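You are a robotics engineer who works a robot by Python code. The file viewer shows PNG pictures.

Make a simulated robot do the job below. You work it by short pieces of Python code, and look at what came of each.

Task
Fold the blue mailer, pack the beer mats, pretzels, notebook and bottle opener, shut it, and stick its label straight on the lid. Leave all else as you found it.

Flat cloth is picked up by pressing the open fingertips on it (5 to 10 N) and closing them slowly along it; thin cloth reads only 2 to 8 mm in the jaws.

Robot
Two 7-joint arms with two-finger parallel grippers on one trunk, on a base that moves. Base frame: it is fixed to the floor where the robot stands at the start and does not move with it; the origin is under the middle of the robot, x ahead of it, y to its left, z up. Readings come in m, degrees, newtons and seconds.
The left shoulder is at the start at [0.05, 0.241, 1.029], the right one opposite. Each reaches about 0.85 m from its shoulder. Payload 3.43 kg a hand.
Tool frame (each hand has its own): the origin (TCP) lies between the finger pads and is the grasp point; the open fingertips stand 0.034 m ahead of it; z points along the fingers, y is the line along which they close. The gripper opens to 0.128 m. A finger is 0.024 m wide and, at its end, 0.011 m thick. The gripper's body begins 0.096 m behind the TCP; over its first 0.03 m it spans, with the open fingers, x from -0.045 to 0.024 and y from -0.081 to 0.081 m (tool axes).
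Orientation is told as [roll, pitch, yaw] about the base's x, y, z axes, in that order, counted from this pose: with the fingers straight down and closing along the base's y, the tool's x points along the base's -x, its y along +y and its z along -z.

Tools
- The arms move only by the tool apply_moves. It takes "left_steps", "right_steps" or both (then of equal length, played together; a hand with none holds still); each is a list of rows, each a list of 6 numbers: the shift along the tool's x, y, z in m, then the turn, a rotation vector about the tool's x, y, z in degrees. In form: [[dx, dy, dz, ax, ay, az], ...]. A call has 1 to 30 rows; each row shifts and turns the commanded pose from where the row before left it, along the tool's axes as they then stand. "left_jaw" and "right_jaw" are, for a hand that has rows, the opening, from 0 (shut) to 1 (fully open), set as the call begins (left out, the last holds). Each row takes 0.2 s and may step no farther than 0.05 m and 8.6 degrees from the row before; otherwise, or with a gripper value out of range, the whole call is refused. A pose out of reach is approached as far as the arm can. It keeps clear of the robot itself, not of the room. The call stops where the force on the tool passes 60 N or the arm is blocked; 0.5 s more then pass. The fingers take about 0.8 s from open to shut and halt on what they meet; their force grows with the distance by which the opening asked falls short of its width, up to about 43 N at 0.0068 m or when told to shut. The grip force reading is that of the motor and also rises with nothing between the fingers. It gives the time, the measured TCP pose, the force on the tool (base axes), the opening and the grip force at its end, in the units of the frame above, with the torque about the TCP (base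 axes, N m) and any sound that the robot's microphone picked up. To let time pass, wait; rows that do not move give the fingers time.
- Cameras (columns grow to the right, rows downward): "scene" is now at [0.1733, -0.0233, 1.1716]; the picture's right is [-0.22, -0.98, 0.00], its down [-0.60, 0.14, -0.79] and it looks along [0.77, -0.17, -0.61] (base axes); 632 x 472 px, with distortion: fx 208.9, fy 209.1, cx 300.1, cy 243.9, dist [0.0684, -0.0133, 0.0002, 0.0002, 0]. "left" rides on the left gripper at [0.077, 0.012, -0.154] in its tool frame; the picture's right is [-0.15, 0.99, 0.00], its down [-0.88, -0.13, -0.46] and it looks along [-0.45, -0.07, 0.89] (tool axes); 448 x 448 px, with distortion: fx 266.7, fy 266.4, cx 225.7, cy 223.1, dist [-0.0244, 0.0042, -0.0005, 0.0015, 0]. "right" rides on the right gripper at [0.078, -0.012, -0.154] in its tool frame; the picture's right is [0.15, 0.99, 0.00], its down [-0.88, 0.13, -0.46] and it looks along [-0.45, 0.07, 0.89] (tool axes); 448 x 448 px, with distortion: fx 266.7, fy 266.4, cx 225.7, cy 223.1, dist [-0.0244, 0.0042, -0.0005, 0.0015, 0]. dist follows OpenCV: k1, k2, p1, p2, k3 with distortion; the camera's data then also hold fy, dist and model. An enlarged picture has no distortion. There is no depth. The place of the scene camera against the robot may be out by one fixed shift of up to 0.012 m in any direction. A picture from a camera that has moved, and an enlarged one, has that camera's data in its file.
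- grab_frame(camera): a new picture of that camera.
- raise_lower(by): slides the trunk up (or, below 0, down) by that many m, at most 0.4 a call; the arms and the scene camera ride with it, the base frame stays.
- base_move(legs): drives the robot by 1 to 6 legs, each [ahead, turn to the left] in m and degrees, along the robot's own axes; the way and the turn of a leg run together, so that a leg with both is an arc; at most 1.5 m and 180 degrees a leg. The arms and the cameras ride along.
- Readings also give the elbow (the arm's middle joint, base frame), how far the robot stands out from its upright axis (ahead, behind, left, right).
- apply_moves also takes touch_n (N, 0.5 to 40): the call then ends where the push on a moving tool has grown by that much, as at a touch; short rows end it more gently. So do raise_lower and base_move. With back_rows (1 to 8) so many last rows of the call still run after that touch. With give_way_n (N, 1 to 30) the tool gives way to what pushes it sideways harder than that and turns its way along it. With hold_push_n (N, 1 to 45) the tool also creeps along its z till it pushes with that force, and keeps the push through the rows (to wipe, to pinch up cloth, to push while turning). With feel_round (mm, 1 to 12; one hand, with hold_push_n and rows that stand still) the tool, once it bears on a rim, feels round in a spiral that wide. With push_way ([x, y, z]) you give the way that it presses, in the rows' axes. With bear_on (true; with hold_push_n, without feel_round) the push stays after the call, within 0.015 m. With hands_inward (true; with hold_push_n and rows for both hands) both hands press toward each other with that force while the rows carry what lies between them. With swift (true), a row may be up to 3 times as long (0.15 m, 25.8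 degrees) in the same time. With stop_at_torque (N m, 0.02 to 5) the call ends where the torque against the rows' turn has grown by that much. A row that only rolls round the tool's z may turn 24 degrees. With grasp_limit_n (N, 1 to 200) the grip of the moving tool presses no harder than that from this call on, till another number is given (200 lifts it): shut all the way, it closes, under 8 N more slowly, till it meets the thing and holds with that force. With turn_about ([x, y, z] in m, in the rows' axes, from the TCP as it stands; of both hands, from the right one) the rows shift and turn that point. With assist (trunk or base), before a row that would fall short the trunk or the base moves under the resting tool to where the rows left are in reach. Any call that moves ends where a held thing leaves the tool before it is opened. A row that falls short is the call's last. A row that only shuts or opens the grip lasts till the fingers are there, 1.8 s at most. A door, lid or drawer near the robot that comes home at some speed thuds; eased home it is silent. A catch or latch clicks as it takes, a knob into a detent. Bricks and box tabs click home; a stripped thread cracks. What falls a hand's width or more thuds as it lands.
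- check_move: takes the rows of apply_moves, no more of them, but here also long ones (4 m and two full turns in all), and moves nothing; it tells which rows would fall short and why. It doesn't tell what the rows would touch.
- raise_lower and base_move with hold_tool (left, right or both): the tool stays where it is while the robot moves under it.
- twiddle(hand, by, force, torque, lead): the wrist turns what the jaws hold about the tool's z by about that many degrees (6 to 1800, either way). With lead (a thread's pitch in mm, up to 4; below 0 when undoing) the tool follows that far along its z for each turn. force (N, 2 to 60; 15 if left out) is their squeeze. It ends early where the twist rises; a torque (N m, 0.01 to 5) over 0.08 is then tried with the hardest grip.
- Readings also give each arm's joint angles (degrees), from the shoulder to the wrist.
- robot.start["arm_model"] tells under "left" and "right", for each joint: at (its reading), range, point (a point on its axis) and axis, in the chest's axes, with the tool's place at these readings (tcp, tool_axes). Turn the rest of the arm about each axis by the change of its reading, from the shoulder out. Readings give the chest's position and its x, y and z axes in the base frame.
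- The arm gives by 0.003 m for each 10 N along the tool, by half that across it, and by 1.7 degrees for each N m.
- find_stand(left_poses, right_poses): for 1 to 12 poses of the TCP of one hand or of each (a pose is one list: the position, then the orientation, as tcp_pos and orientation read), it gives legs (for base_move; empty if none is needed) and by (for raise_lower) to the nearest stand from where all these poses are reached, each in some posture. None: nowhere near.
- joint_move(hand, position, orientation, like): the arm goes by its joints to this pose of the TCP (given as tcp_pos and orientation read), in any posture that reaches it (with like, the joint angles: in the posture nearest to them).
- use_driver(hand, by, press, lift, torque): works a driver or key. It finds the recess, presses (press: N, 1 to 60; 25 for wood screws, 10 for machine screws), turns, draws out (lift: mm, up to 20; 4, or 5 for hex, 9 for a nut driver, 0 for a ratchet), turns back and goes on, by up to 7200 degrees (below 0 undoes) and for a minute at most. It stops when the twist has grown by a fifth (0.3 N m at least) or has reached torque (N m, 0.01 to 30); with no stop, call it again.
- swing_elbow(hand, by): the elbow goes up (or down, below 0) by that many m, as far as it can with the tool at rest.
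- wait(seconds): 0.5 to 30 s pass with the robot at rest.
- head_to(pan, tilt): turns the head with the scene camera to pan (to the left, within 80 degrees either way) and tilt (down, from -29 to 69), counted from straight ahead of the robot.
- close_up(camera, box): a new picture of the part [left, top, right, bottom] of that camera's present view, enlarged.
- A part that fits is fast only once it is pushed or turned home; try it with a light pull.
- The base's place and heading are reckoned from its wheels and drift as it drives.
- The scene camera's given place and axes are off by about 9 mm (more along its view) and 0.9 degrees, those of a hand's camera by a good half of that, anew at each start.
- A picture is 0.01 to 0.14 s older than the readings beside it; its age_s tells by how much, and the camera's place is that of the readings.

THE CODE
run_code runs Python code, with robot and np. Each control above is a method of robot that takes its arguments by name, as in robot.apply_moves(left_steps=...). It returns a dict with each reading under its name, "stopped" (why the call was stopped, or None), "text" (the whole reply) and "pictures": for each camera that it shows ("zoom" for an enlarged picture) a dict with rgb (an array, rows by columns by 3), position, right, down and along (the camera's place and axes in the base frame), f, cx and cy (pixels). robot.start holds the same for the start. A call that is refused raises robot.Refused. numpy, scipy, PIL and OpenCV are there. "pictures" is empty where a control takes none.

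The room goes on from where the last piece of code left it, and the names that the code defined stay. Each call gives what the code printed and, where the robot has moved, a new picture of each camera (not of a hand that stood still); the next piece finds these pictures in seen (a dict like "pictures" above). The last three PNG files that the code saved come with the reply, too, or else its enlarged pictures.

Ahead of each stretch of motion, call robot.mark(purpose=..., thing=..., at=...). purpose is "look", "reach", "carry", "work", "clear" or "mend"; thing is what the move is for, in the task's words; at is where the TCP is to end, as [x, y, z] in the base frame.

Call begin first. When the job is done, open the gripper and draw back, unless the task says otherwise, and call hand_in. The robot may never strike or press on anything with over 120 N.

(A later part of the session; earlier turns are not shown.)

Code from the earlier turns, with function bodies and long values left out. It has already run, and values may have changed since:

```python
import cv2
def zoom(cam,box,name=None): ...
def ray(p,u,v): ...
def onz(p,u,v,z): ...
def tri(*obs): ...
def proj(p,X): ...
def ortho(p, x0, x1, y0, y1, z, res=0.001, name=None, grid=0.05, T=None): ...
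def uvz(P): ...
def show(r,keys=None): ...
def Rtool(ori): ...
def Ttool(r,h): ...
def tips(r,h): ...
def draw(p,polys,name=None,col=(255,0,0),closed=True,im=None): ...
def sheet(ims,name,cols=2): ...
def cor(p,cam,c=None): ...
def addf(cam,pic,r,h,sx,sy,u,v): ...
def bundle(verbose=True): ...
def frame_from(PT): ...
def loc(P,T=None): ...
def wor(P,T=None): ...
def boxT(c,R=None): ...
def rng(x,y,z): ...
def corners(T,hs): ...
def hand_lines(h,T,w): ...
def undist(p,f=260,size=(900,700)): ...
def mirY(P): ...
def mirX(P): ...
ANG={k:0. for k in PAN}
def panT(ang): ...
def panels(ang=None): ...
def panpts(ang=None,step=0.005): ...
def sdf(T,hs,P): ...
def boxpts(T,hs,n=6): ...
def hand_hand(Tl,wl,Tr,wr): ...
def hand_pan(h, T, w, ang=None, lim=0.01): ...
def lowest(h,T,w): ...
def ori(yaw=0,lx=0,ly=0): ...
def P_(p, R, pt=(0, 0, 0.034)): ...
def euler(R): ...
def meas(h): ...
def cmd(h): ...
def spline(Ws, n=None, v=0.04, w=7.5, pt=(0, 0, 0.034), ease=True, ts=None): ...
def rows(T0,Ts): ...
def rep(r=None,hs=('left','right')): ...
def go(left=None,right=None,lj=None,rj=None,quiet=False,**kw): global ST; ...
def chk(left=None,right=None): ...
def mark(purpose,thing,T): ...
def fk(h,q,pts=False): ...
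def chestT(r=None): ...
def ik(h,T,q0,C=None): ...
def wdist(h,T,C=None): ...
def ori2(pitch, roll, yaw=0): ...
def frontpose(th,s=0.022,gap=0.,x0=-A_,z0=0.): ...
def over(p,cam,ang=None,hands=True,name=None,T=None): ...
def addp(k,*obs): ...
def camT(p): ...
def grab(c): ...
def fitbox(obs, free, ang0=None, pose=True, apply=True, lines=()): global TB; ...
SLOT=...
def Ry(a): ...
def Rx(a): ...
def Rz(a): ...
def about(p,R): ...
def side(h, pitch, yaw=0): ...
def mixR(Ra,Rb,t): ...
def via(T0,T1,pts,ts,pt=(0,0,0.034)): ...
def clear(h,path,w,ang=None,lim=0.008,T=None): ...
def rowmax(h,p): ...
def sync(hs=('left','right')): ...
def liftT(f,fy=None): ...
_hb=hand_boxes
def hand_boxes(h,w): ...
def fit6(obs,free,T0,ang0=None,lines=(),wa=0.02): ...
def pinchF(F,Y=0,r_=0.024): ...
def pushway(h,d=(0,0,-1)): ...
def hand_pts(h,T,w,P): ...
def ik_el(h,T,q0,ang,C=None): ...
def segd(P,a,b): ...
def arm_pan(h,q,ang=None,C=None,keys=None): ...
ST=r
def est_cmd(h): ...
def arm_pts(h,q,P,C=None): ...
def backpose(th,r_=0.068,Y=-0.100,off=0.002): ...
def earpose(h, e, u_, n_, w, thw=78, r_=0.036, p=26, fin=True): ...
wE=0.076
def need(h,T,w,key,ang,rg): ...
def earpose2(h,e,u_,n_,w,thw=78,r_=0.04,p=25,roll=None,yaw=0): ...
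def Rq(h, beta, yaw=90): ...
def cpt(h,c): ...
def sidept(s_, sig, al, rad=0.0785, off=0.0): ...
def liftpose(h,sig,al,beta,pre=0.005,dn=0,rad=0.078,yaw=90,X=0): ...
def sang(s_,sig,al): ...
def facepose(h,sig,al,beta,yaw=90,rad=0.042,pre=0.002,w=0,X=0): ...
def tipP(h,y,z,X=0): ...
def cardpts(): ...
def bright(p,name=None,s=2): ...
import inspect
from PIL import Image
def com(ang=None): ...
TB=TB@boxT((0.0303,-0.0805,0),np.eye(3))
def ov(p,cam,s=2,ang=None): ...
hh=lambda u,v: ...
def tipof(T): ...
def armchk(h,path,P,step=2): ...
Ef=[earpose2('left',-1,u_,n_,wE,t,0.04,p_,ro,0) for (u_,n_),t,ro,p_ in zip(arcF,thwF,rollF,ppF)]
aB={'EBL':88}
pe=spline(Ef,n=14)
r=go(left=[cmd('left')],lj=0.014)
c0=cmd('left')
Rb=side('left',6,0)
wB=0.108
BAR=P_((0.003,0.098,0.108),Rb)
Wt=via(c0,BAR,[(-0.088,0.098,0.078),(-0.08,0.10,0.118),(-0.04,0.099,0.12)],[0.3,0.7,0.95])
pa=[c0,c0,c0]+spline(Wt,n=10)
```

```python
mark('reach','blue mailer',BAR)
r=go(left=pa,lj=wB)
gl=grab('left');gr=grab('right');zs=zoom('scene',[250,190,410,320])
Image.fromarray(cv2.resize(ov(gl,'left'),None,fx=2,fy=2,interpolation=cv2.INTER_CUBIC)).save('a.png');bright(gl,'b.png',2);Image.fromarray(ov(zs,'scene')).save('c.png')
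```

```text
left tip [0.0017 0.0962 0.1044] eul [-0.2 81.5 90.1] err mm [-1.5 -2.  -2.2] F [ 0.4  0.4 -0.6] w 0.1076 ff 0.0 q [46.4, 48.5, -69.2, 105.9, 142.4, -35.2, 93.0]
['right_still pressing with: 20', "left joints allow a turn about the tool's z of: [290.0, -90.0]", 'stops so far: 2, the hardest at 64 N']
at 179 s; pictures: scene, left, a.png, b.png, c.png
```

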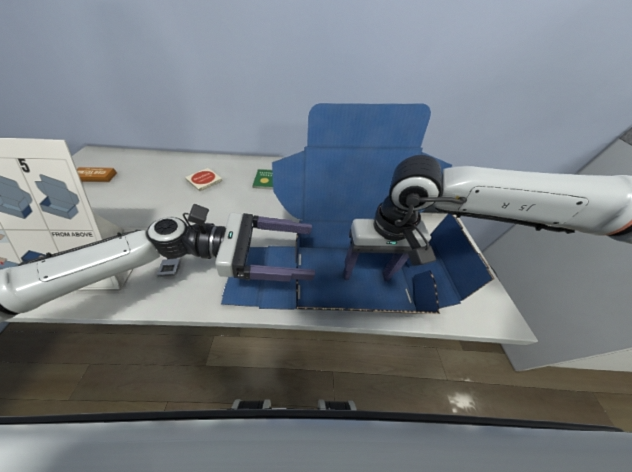

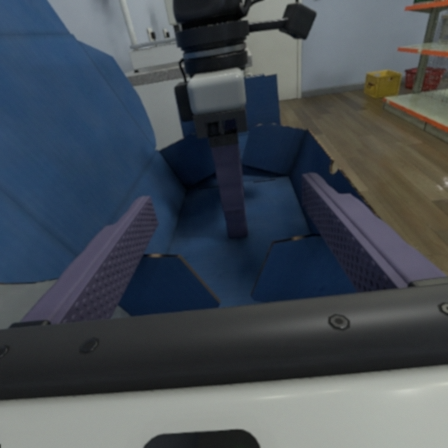

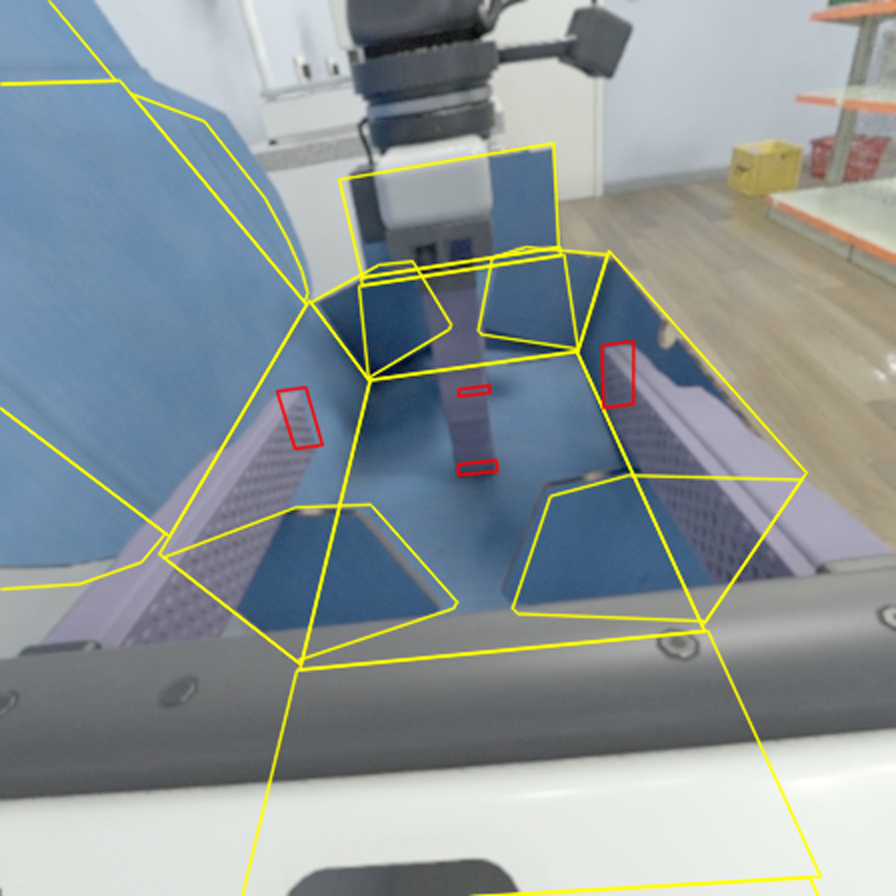

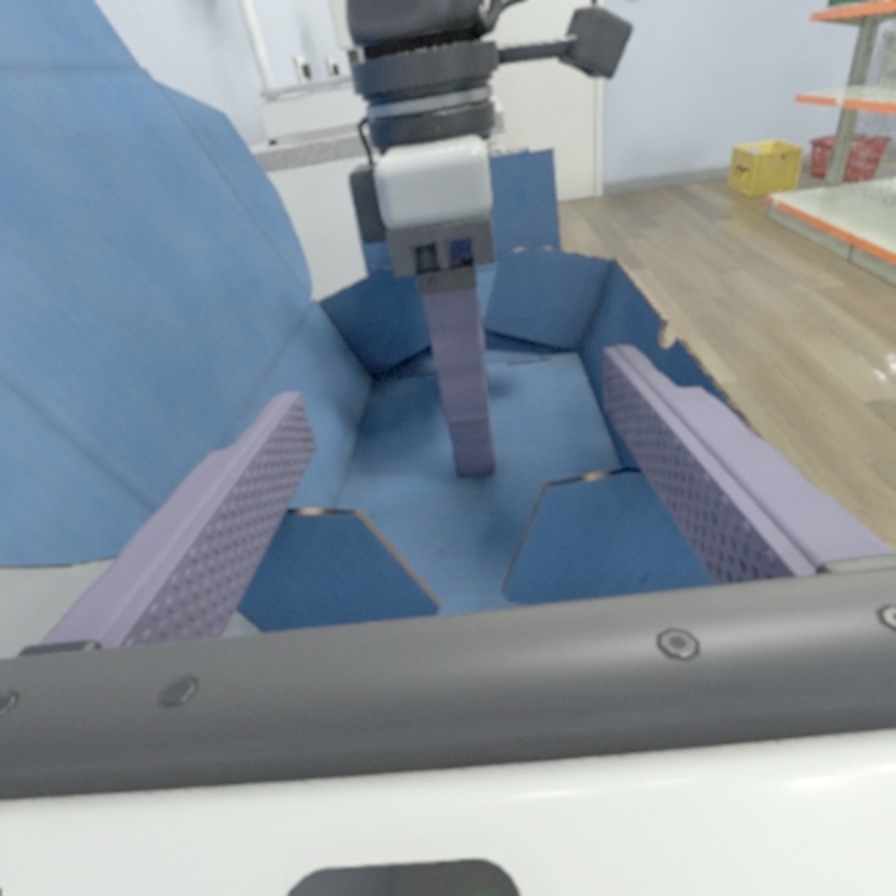

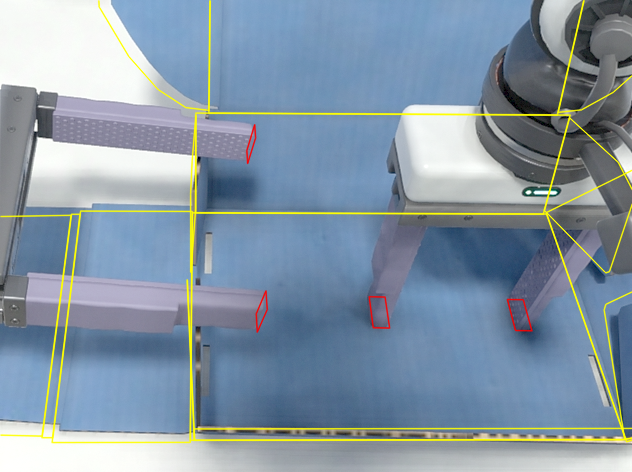

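```python
bright(gr,'a.png',2)
zs2=zoom('scene',[370,220,510,325]);bright(zs2,'b.png',1);bright(zs,'c.png',1)
```

```text
at 179 s; pictures: a.png, b.png, c.png
```

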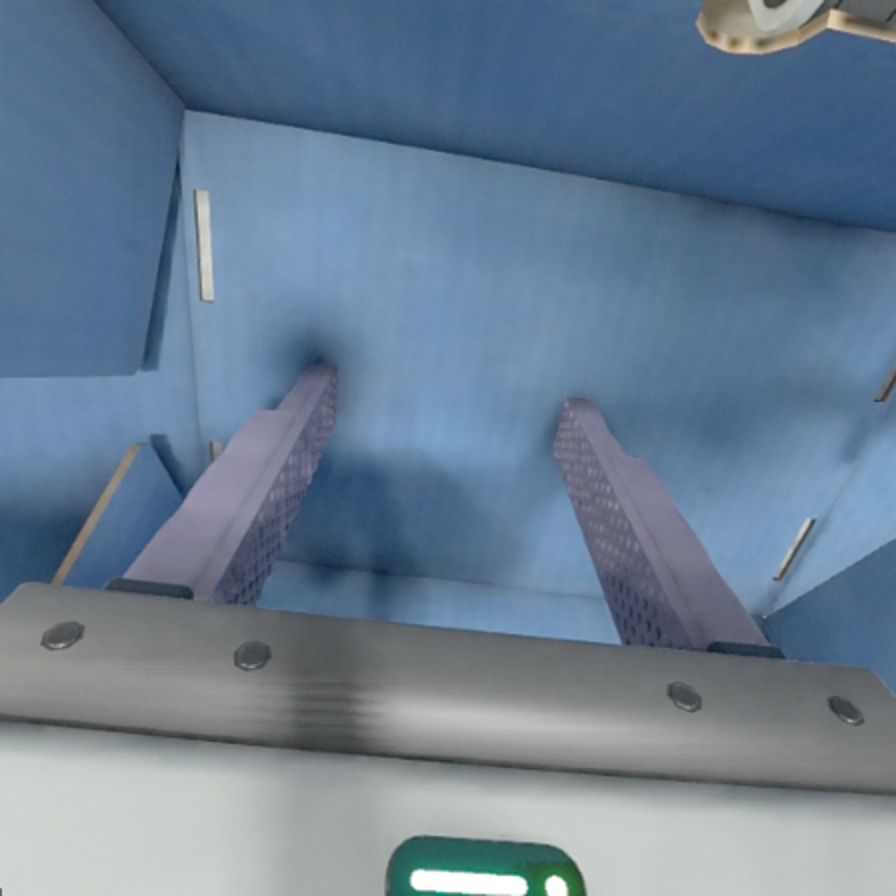

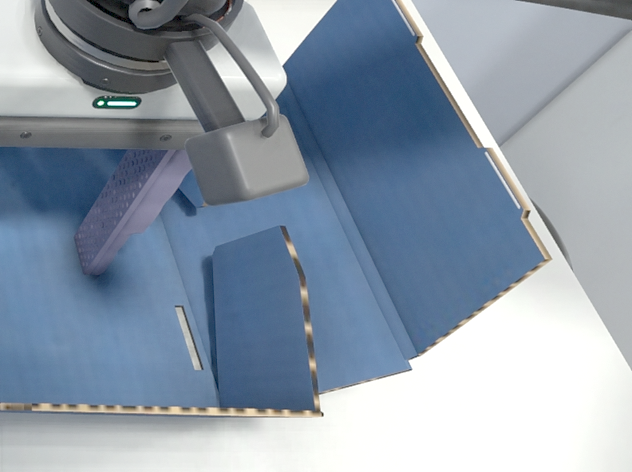

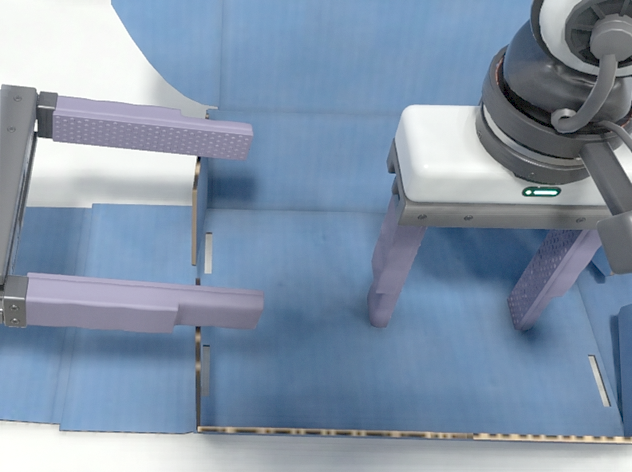

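```python
obs=[('right',gr,*hh(201,191),'base',SLOT['FRn']),('right',gr,*hh(208,300),'base',SLOT['FRf']),('right',gr,*hh(811,519),'base',SLOT['BLn']),('right',gr,*hh(777,579),'base',SLOT['BLf']),('right',gr,*hh(880,401),'base',SLOT['FLf']),
('scene',zs,209,233,'base',SLOT['BLf']),('scene',zs,208,274,'base',SLOT['BLn']),('scene',zs,206,346,'base',SLOT['FLf']),('scene',zs,205,395,'base',SLOT['FLn']),
('scene',zs2,180,306,'base',SLOT['FRf']),('scene',zs2,198,369,'base',SLOT['FRn']),
('scene',zs2,284,227,'EFR',(-0.151,-0.214)),('scene',zs2,303,280,'EFR',(-0.162,-0.191)),('scene',zs2,318,408,'EFR',(-0.166,-0.131)),
('scene',zs2,548,260,'IR',(-0.082,-0.302)),('scene',zs2,411,369,'SR',(-0.088,-0.217)),
('right',gr,*hh(137,373),'EFR',(-0.091,-0.213)),('right',gr,*hh(138,444),'EBR',(0.092,-0.214)),
('left',gl,*hh(358,513),'EBL',(0.151,0.214)),('left',gl,*hh(437,606),'EBL',(0.092,0.214)),('left',gl,*hh(545,485),'EFL',(-0.151,0.214)),('left',gl,*hh(505,594),'EFL',(-0.092,0.214)),
('scene',zs,194,193,'EBL',(0.151,0.214)),('scene',zs,194,264,'EBL',(0.092,0.214)),('scene',zs,198,428,'EFL',(-0.166,0.131)),
('left',gl,*hh(553,150),'IR',(-0.082,-0.302)),('left',gl,*hh(613,261),'F',(-0.169,-0.131)),('left',gl,*hh(316,301),'B',(0.168,-0.131))]
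fitbox(obs,['EBL','EFL','B','F','EFR','EBR','SR','MR+IR'],apply=True)
Ts=panT(ANG)
for k,x in(('EBL',0.162),('EFL',-0.162)):print(k,'peak',np.round(wor((x,0.191,0),Ts[k]),4))
print(np.round(meas('left'),3));print(np.round(tipof(meas('right')),4),np.round(tipof(cmd('left')),4))
```

```text
shift [ 0.003  -0.0048 -1.4043] {'EBL': np.float64(85.3), 'EFL': np.float64(86.1), 'B': np.float64(69.9), 'F': np.float64(69.4), 'EFR': np.float64(85.6), 'EBR': np.float64(84.4), 'SR': np.float64(43.6), 'MR+IR': np.float64(24.3)} res mm [ 0.5 -0.5  0.2 -0.2  2.5  0.5  2.1  0.8  2.3 -0.7  0.2 -1.4  0.3 -2.1  0.5 -1.2  0.5 -0.2 -0.6 -1.7  0.8 -1.5 -0.2 -3.9  0.  -6.9  2.3  1.1 -0.1
  1.4  5.9 -0.2 -0.4  0.2  0.1 -2.3  0.1 -2.8  2.7 -0.7  0.4 -1.  -2.5  0.8 -0.6 -2.5 -1.2  1.3 -0.2 -0.3  0.2 -1.1  1.6 -8.3 -2.6 -4.7]
EBL peak [0.0563 0.1359 0.0912]
EFL peak [-0.0572  0.135   0.0916]
[[ 0.004 -1.     0.03  -0.005]
 [-0.148 -0.03  -0.989  0.135]
 [ 0.989 -0.001 -0.148  0.109]
 [ 0.     0.     0.     1.   ]]
[-0.0012 -0.0375  0.0006] [-0.0025  0.1028  0.108 ]
at 179 s; pictures: none, as the robot has not moved
```

```python
barT=lambda z,X=0.0:P_((X,0.10,z),side('left',2,0))
print(armchk('left',[barT(0.096),barT(0.078)],cardpts(),1),ST['left_elbow'],loc(ST['left_elbow']) )
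mark('work','blue mailer',barT(0.08))
r=go(left=spline([cmd('left'),barT(0.104),barT(0.095)],n=4,ts=[0,1,2]))
F=np.array(r['left_wrist_force'])@TB[:3,:3]
if 5<F[2]<25:
    r=go(left=[barT(0.092),barT(0.089)],lj=0.086)
```

```text
[(0.079, 0.056, 0.0, 0.43), (0.077, 0.038, 0.0, 0.44), (0.077, 0.038, 0.0, 0.44)] [0.4227, -0.041, 0.9652] [-0.2064  0.5944  0.1826]
left tip [-0.0003  0.0991  0.098 ] eul [-0.3 86.  90. ] err mm [-0.5 -0.9  4.2] F [ 0.2 -0.1 11. ] w 0.1074 ff 0.1 q [37.6, 43.6, -59.9, 100.2, 141.5, -42.3, 89.1]
['right_still pressing with: 20', "left joints allow a turn about the tool's z of: [280.0, -100.0]", 'stops so far: 2, the hardest at 64 N']
left tip [-0.0007  0.0993  0.0945] eul [-4.9 86.3 85.3] err mm [-0.9 -0.7  6.5] F [ 1.   1.1 13.1] w 0.0858 ff 0.0 q [37.1, 43.1, -59.7, 99.4, 141.5, -42.9, 88.1]
['right_still pressing with: 20', "left joints allow a turn about the tool's z of: [280.0, -100.0]", 'stops so far: 2, the hardest at 64 N']
at 181 s; pictures: scene, left
```

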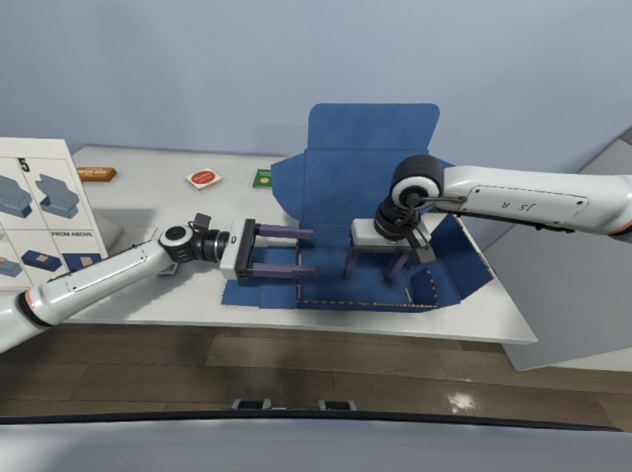

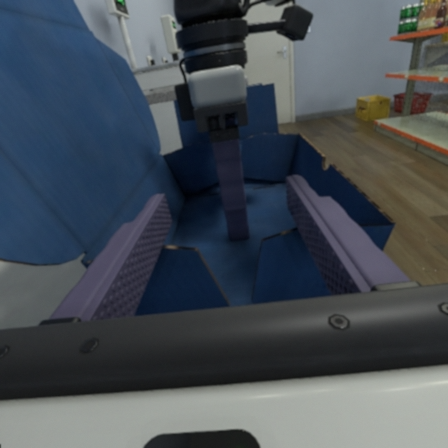

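```python
r=go(left=[barT(0.0855),barT(0.082)],lj=0.064)
F=np.array(r['left_wrist_force'])@TB[:3,:3]
if F[2]<25:
    r=go(left=[barT(0.079),barT(0.0765)],lj=0.048)
gl=grab('left');gr=grab('right');zs=zoom('scene',[250,190,410,320]);zs2=zoom('scene',[370,220,510,325])
bright(gl,'a.png',2);bright(gr,'b.png',2);sheet([bright(zs),bright(zs2)],'c.png')
```

```text
left tip [-0.0013  0.098   0.0875] eul [-2.7 86.4 87.4] err mm [-1.3 -2.1  6.4] F [ 1.3  1.8 13.8] w 0.063 ff 0.0 q [36.2, 42.6, -59.4, 98.5, 141.7, -43.4, 87.1]
['right_still pressing with: 20', "left joints allow a turn about the tool's z of: [280.0, -100.0]", 'stops so far: 2, the hardest at 64 N']
left tip [-0.0007  0.0987  0.0821] eul [ 0.8 86.1 90.9] err mm [-0.7 -1.4  6.7] F [ 0.5  0.3 13.2] w 0.0467 ff 0.1 q [35.9, 42.4, -59.6, 97.9, 141.5, -43.7, 86.8]
['right_still pressing with: 20', "left joints allow a turn about the tool's z of: [280.0, -100.0]", 'stops so far: 2, the hardest at 64 N']
at 182 s; pictures: scene, left, a.png, b.png, c.png
```

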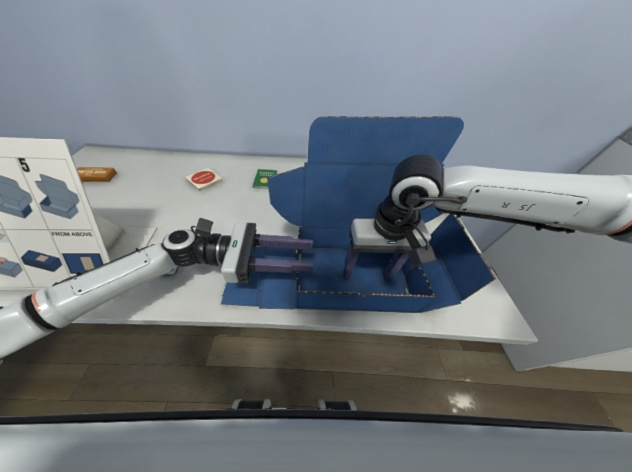

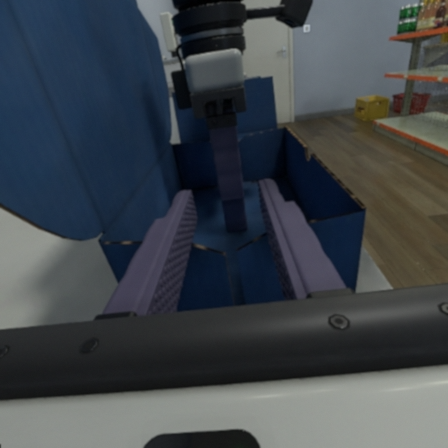

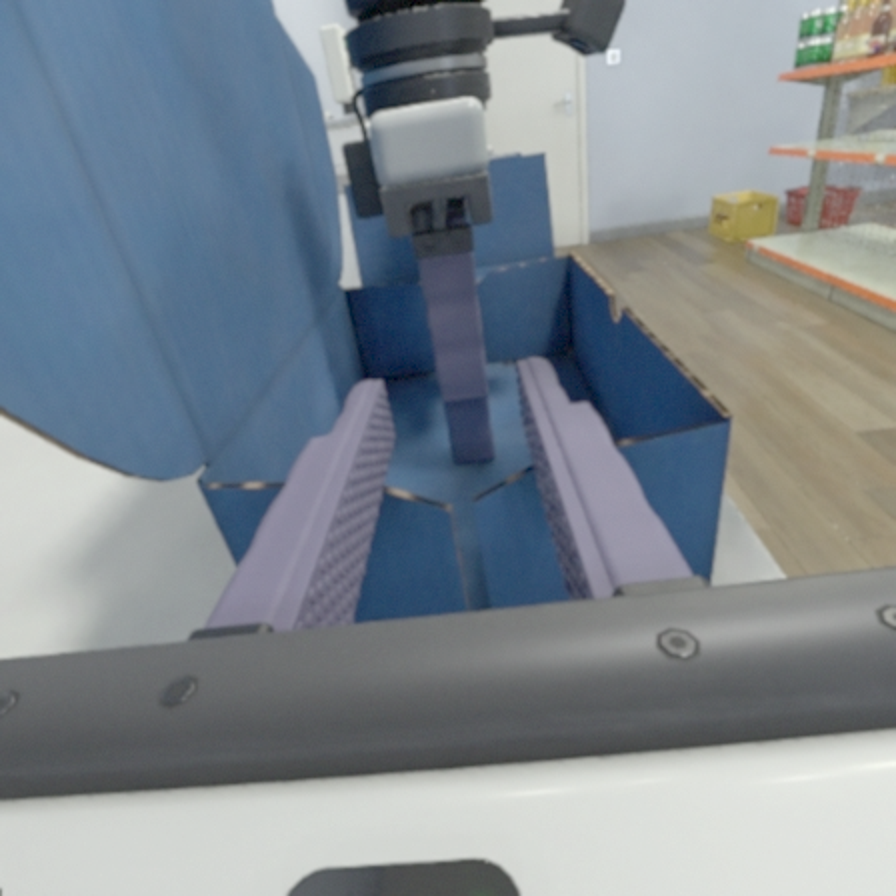

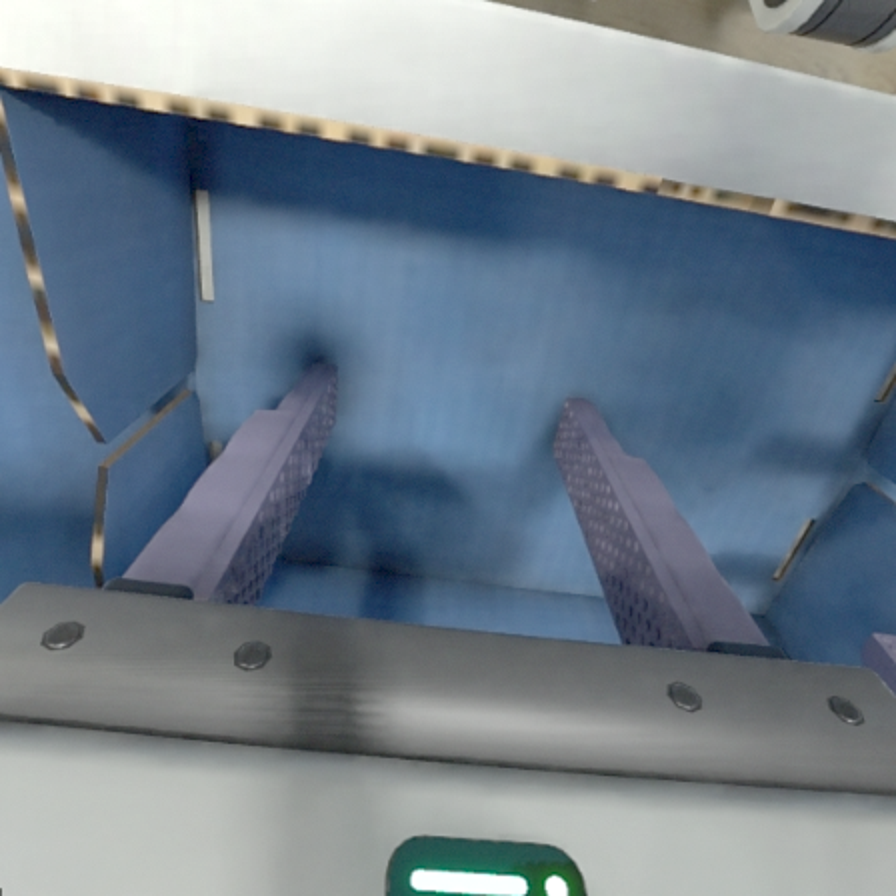

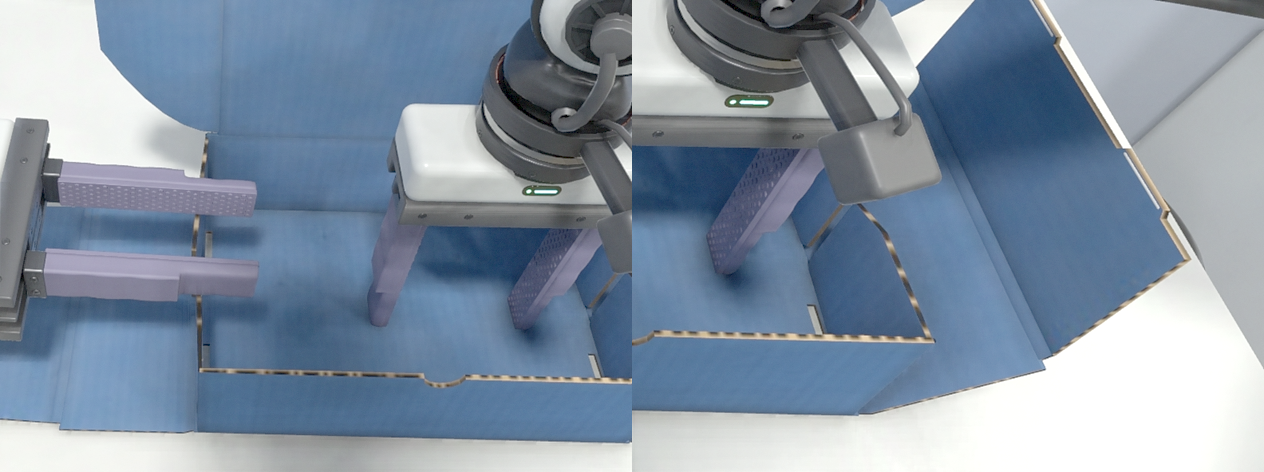

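```python
obs=[('right',gr,*hh(201,191),'base',SLOT['FRn']),('right',gr,*hh(208,300),'base',SLOT['FRf']),('right',gr,*hh(811,519),'base',SLOT['BLn']),('right',gr,*hh(777,579),'base',SLOT['BLf']),('right',gr,*hh(880,401),'base',SLOT['FLf']),
('scene',zs,209,233,'base',SLOT['BLf']),('scene',zs,206,346,'base',SLOT['FLf']),('scene',zs2,180,306,'base',SLOT['FRf']),
('scene',zs2,860-632,205,'EFR',(-0.151,-0.214,-0.00125)),('scene',zs2,887-632,234,'EFR',(-0.162,-0.191,-0.00125)),('scene',zs2,932-632,340,'F',(-0.169,-0.131,-0.00125)),('scene',zs,200,370,'F',(-0.169,0.131,-0.00125)),
('scene',zs,207,133,'B',(0.167,0.131,-0.00125)),
('right',gr,*hh(103,441),'EFR',(-0.151,-0.214,-0.00125)),('right',gr,*hh(57,373),'EFR',(-0.162,-0.191,-0.00125)),('right',gr,*hh(104,467),'EBR',(0.151,-0.214,-0.00125)),('right',gr,*hh(189,391),'EBR',(0.092,-0.214,-0.00125)),
('left',gl,*hh(449,507),'EBL',(0.151,0.214,-0.00125)),('left',gl,*hh(476,499),'EFL',(-0.151,0.214,-0.00125)),('left',gl,*hh(728,416),'F',(-0.169,0.131,-0.00125)),('left',gl,*hh(202,484),'B',(0.166,0.131,-0.00125)),
('left',gl,*hh(571,256),'F',(-0.169,-0.131,-0.00125)),('left',gl,*hh(346,289),'B',(0.167,-0.131,-0.00125)),
('scene',zs2,1187-632,260,'IR',(-0.082,-0.302)),('scene',zs2,1043-632,369,'SR',(-0.088,-0.217)),('left',gl,*hh(545,154),'IR',(-0.082,-0.302))]
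fitbox(obs,['EBL','EFL','B','F','EFR','EBR','SR','MR+IR'],ang0={'B':88,'F':90},apply=True)
# gap between wall tops, straight from the left picture
for (a,b) in (((728,416),(202,484)),((571,256),(346,289))):
    q=cor(gl,'left');out=[]
    for uv,Y in ((a,None),(b,None)):
        o,d=ray(q,*hh(*uv));o=loc(o);d=TB[:3,:3].T@d;Yp=0.131 if a[0]>700 else -0.131
        out.append(o+d*(Yp-o[1])/d[1])
    print(np.round(out,4))
```

```text
shift [-0.0012  0.0002 -0.0498] {'EBL': np.float64(84.0), 'EFL': np.float64(86.1), 'B': np.float64(90.7), 'F': np.float64(90.8), 'EFR': np.float64(90.1), 'EBR': np.float64(90.3), 'SR': np.float64(44.2), 'MR+IR': np.float64(23.1)} res mm [-0.2 -1.2 -0.6 -0.8  1.3  0.7  0.7  1.   1.2 -0.3  0.  -1.1  0.3 -0.7 -0.3 -1.  -0.9 -3.8 -1.2 -4.4  4.1  0.1 -0.8  0.5 -1.  -0.2 -1.7  1.4 -1.1
  2.4 -0.8 -0.9  2.  -2.1  0.4  0.1 -1.8  0.2  1.9 -4.5 -2.1 -1.4 -0.4 -8.8 -5.5 -4.4  0.   1.6  6.2  0.3  0.5 -3.2]
[[-0.0855  0.131   0.0779]
 [ 0.0857  0.131   0.0776]]
[[-0.0868 -0.131   0.0744]
 [ 0.0829 -0.131   0.0755]]
at 182 s; pictures: none, as the robot has not moved
```

```python
est_cmd('right');c0=cmd('right');print(np.round(tipof(c0),4))
A88={'B':88,'F':88}
wR=0.062
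seq=[(44,46,0.042,-0.006),(58,49,0.042,0.002),(72,54,0.043,0.002),(85,60,0.044,0.002),(90,72,0.046,0.002),(90,85,0.048,0.001)]
Fs=[facepose('right',s,a,0,0,rd,pre,wR) for s,a,rd,pre in seq]
for T,(s,a,_,_) in zip(Fs,seq):print(np.round(tipof(T),4),'outer pad',round(tipof(T)[1]-wR/2,4),hand_pan('right',T,wR,{**A88,**sang(-1,s,a)},lim=0.015),round(wdist('right',T),3))
Wt=via(c0,Fs[0],[(0,-0.042,0.04),(0,-0.065,0.115),(0,-0.13,0.165),(0,-0.215,0.168),(0,-0.246,0.145)],[0,0,0,0,0])
pa=spline(Wt,n=14)
print(clear('right',pa[1:],0.075,A88,lim=0.015), rowmax(c0,pa) if False else np.linalg.norm(np.array(rows(c0,pa))[:,:3],axis=1).max())
print(min(hand_hand(meas('left'),0.055,T,0.085)[0] for T in pa))
q=np.array(ST['right_joint angles'],float)
for T in pa[::2]+Fs:
    q,e=ik('right',T,q);print(arm_pan('right',q,A88),round(e,1),round(wdist('right',T),3),end=' | ')
print(chk(None,pa+spline(Fs,n=12)))
```

```text
[-0.0005 -0.0374 -0.0092]
[ 0.     -0.2454  0.1047] outer pad -0.2764 {'IR': (0.0072, 'tip+')} 0.389
[ 0.     -0.2076  0.116 ] outer pad -0.2386 {'IR': (-0.0003, 'tip+')} 0.379
[ 0.     -0.1744  0.1189] outer pad -0.2054 {'IR': (-0.0003, 'tip+')} 0.372
[ 0.     -0.1436  0.1124] outer pad -0.1746 {'IR': (-0.0008, 'tip+')} 0.367
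[ 0.     -0.1276  0.101 ] outer pad -0.1586 {'IR': (-0.0012, 'tip+')} 0.364
[ 0.     -0.1191  0.0915] outer pad -0.1501 {'IR': (-0.001, 'tip+')} 0.363
{'IR': (0.0014, 'tip+', 12)} 0.03255253760423526
0.0774
(0.056, 'Lid') 0.0 0.369 | (0.061, 'T') 0.0 0.365 | (0.066, 'T') 0.0 0.366 | (0.077, 'T') 0.0 0.373 | (0.094, 'T') 0.0 0.379 | (0.125, 'T') 0.0 0.392 | (0.116, 'DR') 0.0 0.391 | (0.105, 'DR') 0.0 0.389 | (0.097, 'T') 0.0 0.379 | (0.08, 'T') 0.0 0.372 | (0.068, 'T') 0.0 0.367 | (0.063, 'T') 0.0 0.364 | (0.062, 'T') 0.0 0.363 | every row is in reach
at 182 s; pictures: scene
```

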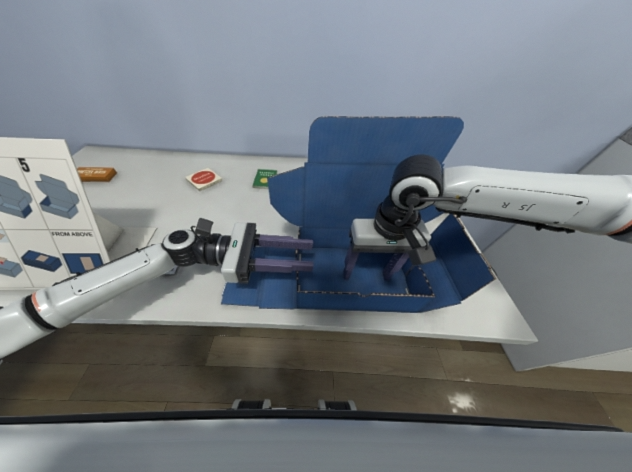

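```python
Fs[0]=boxT((0,-0.005,0),np.eye(3))@Fs[0]
Wt=via(c0,Fs[0],[(0,-0.042,0.04),(0,-0.065,0.115),(0,-0.13,0.165),(0,-0.222,0.168),(0,-0.251,0.145)],[0,0,0,0,0])
pa=spline(Wt,n=13)
print(clear('right',pa[1:],wR,A88,lim=0.015))
mark('reach','blue mailer',Fs[0])
r=go(left=[cmd('left')],right=pa,lj=0.054,rj=wR)
gr=grab('right');gl=grab('left')
Image.fromarray(cv2.resize(ov(gr,'right',ang=A88),None,fx=2,fy=2,interpolation=cv2.INTER_CUBIC)).save('a.png');Image.fromarray(cv2.resize(ov(gl,'left',ang=A88),None,fx=2,fy=2,interpolation=cv2.INTER_CUBIC)).save('b.png')
```

```text
{'IR': (0.0101, 'fin+', 11)}
left tip [0.0017 0.0993 0.0838] eul [-2.3 86.3 88. ] err mm [ 0.4 -0.6  8.3] F [ 1.8 -0.3  5. ] w 0.0537 ff 0.0 q [35.9, 42.6, -59.3, 98.3, 141.6, -43.7, 86.8]
right tip [-0.0001 -0.2521  0.1062] eul [-0.1  0.7  0.5] err mm [ 0.3 -1.7  1.5] F [-0.2 -0.4 -0.6] w 0.0616 ff 0.0 q [91.9, 74.3, -83.4, 107.5, -86.7, 98.5, -146.4]
["left joints allow a turn about the tool's z of: [280.0, -100.0]", "right joints allow a turn about the tool's z of: [310.0, -20.0]", 'stops so far: 2, the hardest at 64 N']
at 186 s; pictures: scene, right, left, a.png, b.png
```

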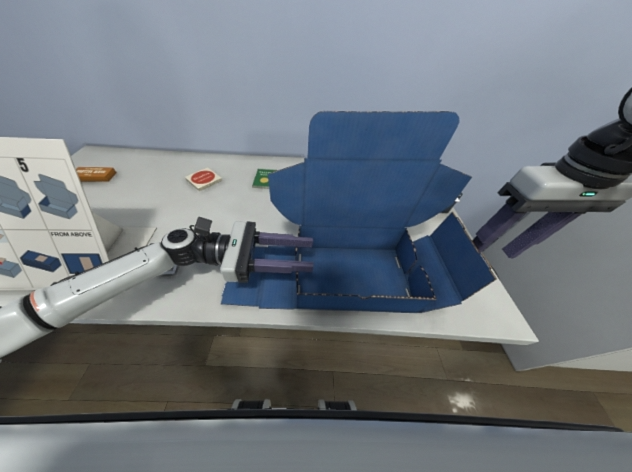

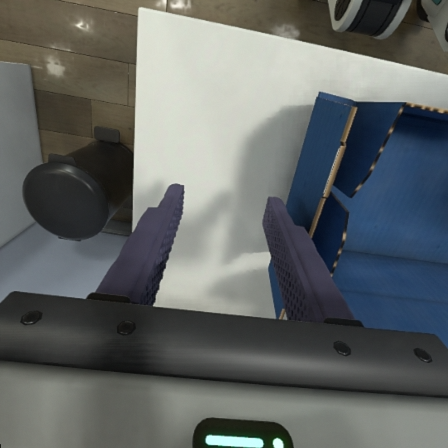

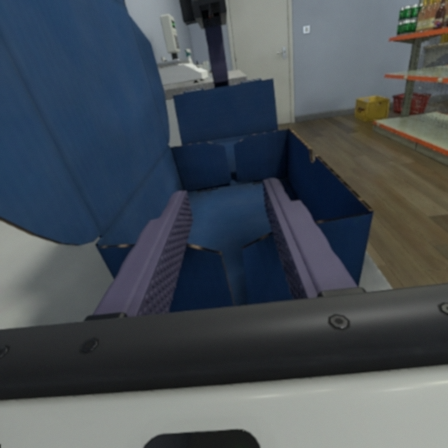

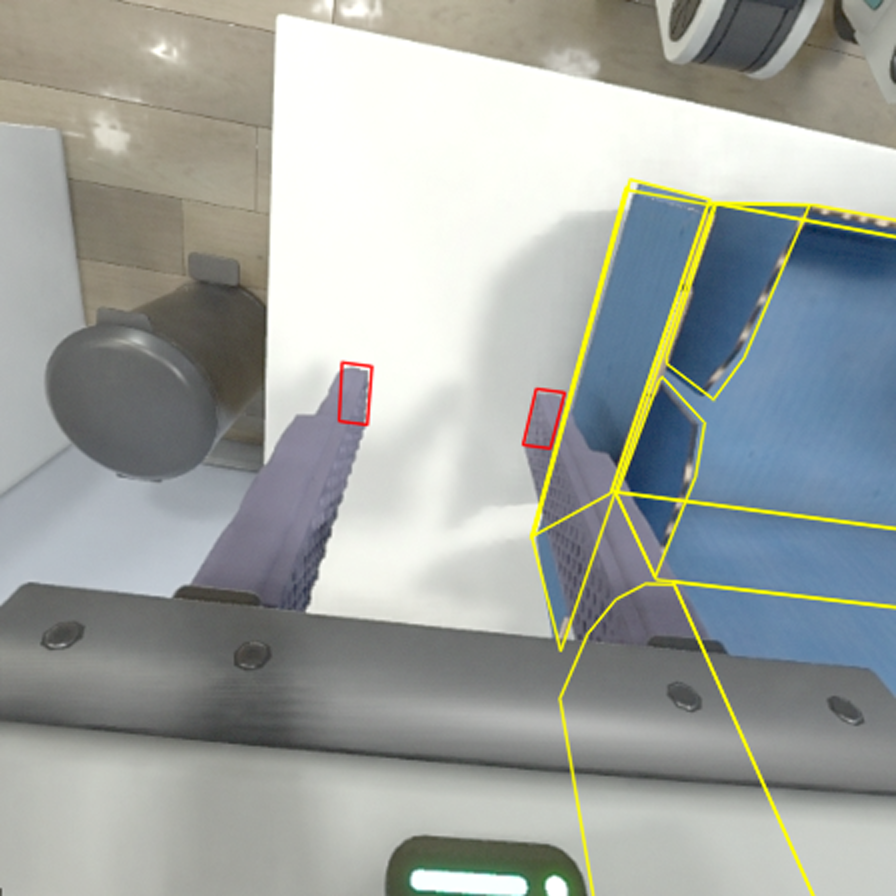

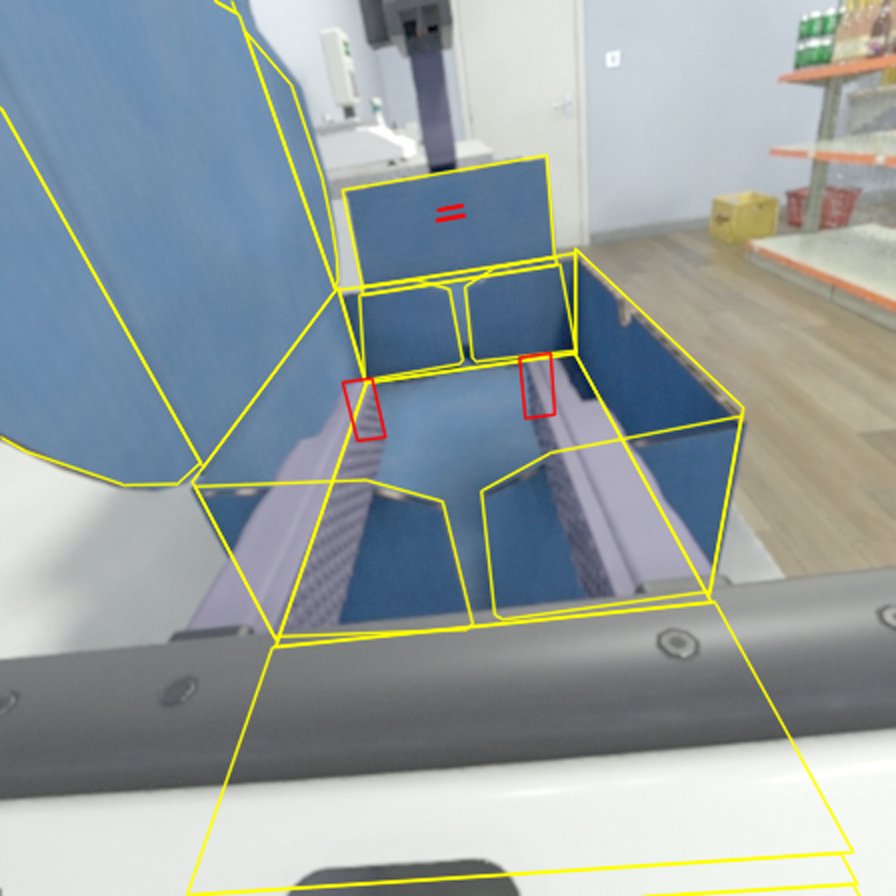

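```python
print(ST['text'][:1500])
sync(['left'])
mark('work','blue mailer',cmd('left'))
r=go(left=[cmd('left')]*2,hold_push_n=16,bear_on=True,push_way=pushway('left'))
```

```text
time_s: 186.1
left_tcp_pos: [0.7443, -0.4307, 0.8686]
left_orientation: [-2.3, 86.3, 103.3]
left_wrist_force: [1.8, 0.2, 5.0]
left_moment: [-0.03, -0.02, -0.03]
left_gripper_width: 0.0537
left_finger_force: 0.0
left_joint angles: [35.9, 42.6, -59.3, 98.3, 141.6, -43.7, 86.8]
left_elbow: [0.4201, -0.0655, 0.9217]
right_tcp_pos: [0.8449, -0.8026, 0.9228]
right_orientation: [-0.1, 0.7, 15.8]
right_wrist_force: [-0.1, -0.4, -0.6]
right_moment: [-0.01, -0.03, -0.02]
right_gripper_width: 0.0616
right_finger_force: 0.0
right_joint angles: [91.9, 74.3, -83.4, 107.5, -86.7, 98.5, -146.4]
right_elbow: [0.6397, -1.015, 1.1147]
left joints allow a turn about the tool's z of: [280.0, -100.0]
right joints allow a turn about the tool's z of: [310.0, -20.0]
trunk travel left (down, up): [-0.282, 0.12]
robot x, y, heading: [0.3452, -0.5401, 15.7]
stands out: [0.479, 0.28, 0.511, 0.597]
chest position: [0.3452, -0.5422, 1.1098]
chest axes: [[0.9616, 0.2745, 0.0004], [-0.2745, 0.9616, 0.0], [-0.0004, -0.0001, 1.0]]
head pan, tilt: [0.0, 52.1]
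stops so far: 2, the hardest at 64 N
left tip [0.0015 0.0989 0.0833] eul [ 0.1 86.3 90.3] err mm [0. 0. 0.] F [-1.   1.3 13.7] w 0.0528 ff 0.1 q [36.0, 42.4, -59.3, 98.1, 141.6, -43.8, 86.9]
['left_mean force: [-1.06, 0.52, 11.38]', 'left_still pressing with: 16', 'right_mean force: [-0.06, -0.27, 0.02]', "left joints allow a turn about the tool's z of: [280.0, -100.0]", 'stops so far: 2, the hardest at 64 N']
at 187 s; pictures: scene
```

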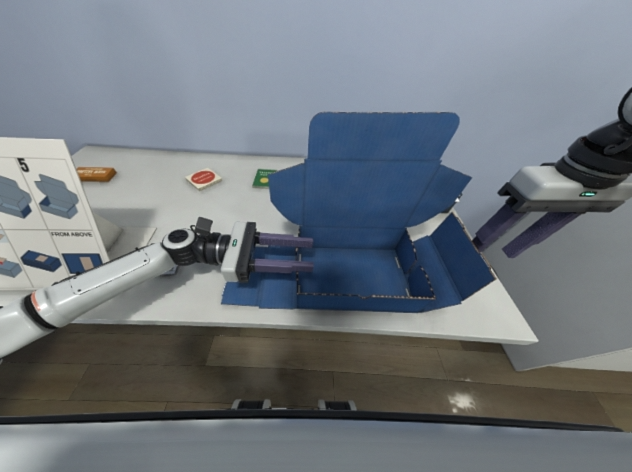

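```python
ANG.update(A88)
pe=spline([cmd('right')]+Fs[1:],n=11)
mark('work','blue mailer',Fs[-1])
r=go(right=pe);rep(hs=['left'])
gr=grab('right');gl=grab('left')
a_=sang(-1,90,85)
def ov2(p,cam,ang=None,name=None):
    im=cv2.resize(ov(p,cam,ang=ang),None,fx=2,fy=2,interpolation=cv2.INTER_CUBIC)
    if name:Image.fromarray(im).save(name)
ov2(gr,'right',a_,'a.png');zl=zoom('left',[150,70,320,240]);bright(zl,'b.png',2);zs=zoom('scene',[340,200,480,325]);bright(zs,'c.png',1)
```

```text
right tip [-0.0007 -0.1201  0.0931] eul [-0.3  0.4  0.3] err mm [-0.4 -0.8  1.6] F [ 0.4 -1.8  0.5] w 0.0616 ff 0.2 q [91.8, 57.7, -85.6, 114.5, -86.4, 95.6, -122.7]
['left_still pressing with: 16', "right joints allow a turn about the tool's z of: [290.0, -50.0]", 'stops so far: 2, the hardest at 64 N']
left tip [0.0014 0.0974 0.0852] eul [-0.5 86.4 89.7] err mm [-0.1 -1.5  1.8] F [-1.   1.3 16. ] w 0.0527 ff 0.0 q [36.0, 42.3, -59.3, 98.1, 141.6, -43.8, 86.9]
['left_still pressing with: 16', "right joints allow a turn about the tool's z of: [290.0, -50.0]", 'stops so far: 2, the hardest at 64 N']
at 189 s; pictures: scene, right, a.png, b.png, c.png
```

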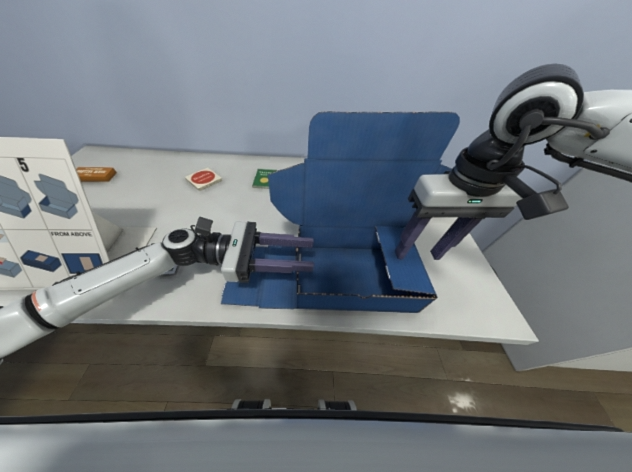

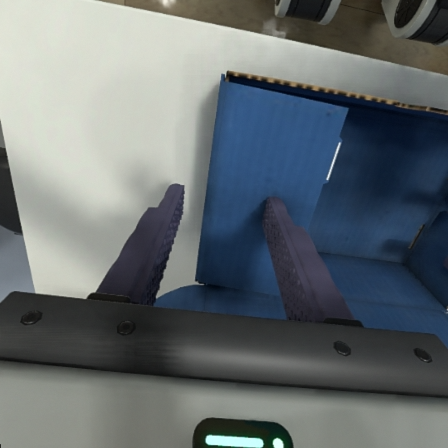

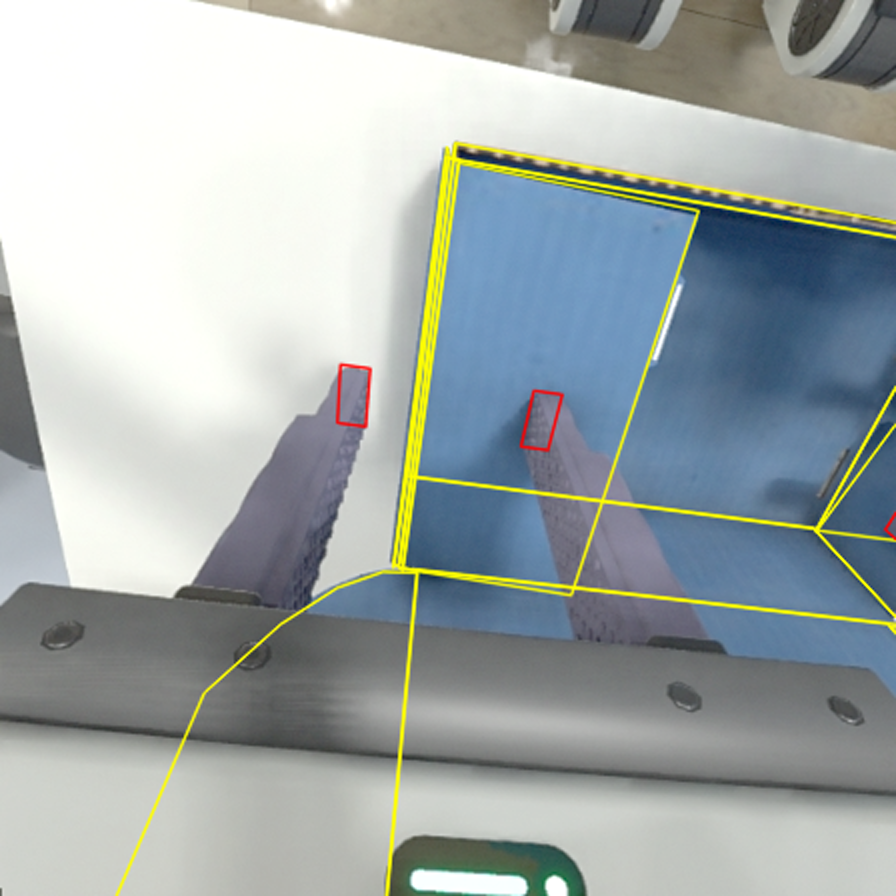

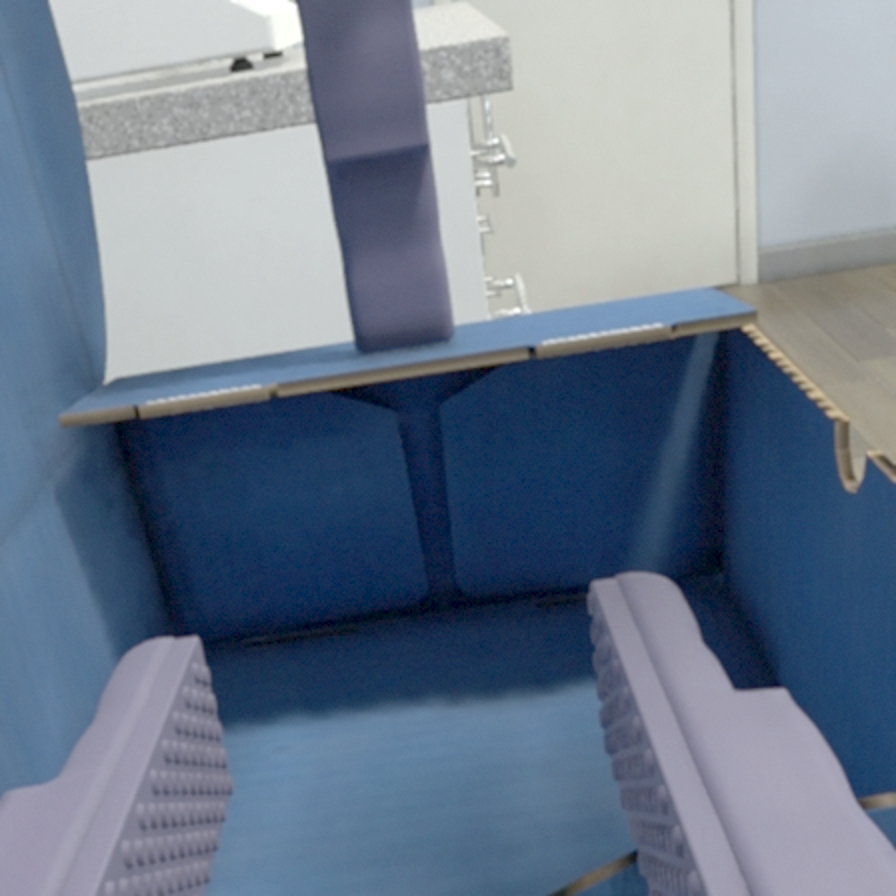

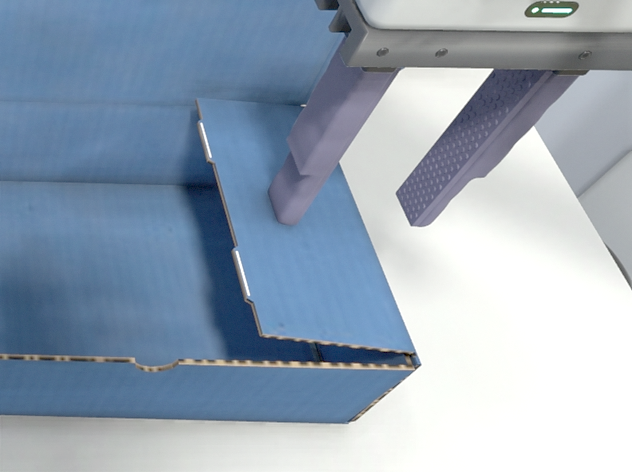

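```python
tp=lambda y,z,h='right':P_((0,y,z),ori())
pth=[tp(-0.115,0.089),tp(-0.111,0.085),tp(-0.109,0.079),tp(-0.108,0.072),tp(-0.1075,0.064),tp(-0.1075,0.056),tp(-0.1075,0.048),tp(-0.1075,0.042)]
mark('work','blue mailer',pth[-1])
r=go(right=pth,touch_n=16);rep(hs=['left'])
gr=grab('right');bright(gr,'a.png',2);zl=zoom('left',[150,70,320,240]);bright(zl,'b.png',2);zs=zoom('scene',[340,200,480,325]);bright(zs,'c.png',1)
```

```text
right tip [-0.0022 -0.1082  0.0429] eul [-0.1  0.5  0.4] err mm [-2.  -0.6  0.9] F [0.1 0.5 1.8] w 0.0618 ff 0.2 q [87.2, 56.5, -89.7, 114.9, -91.9, 89.2, -121.4]
['left_still pressing with: 16', "right joints allow a turn about the tool's z of: [290.0, -50.0]", 'stops so far: 2, the hardest at 64 N']
left tip [0.0015 0.0975 0.0852] eul [-0.5 86.4 89.7] err mm [-0.1 -1.4  1.8] F [-0.2  0.1 15.6] w 0.0527 ff 0.2 q [35.8, 42.2, -59.3, 97.8, 141.6, -43.9, 86.6]
['left_still pressing with: 16', "right joints allow a turn about the tool's z of: [290.0, -50.0]", 'stops so far: 2, the hardest at 64 N']
at 192 s; pictures: scene, right, a.png, b.png, c.png
```

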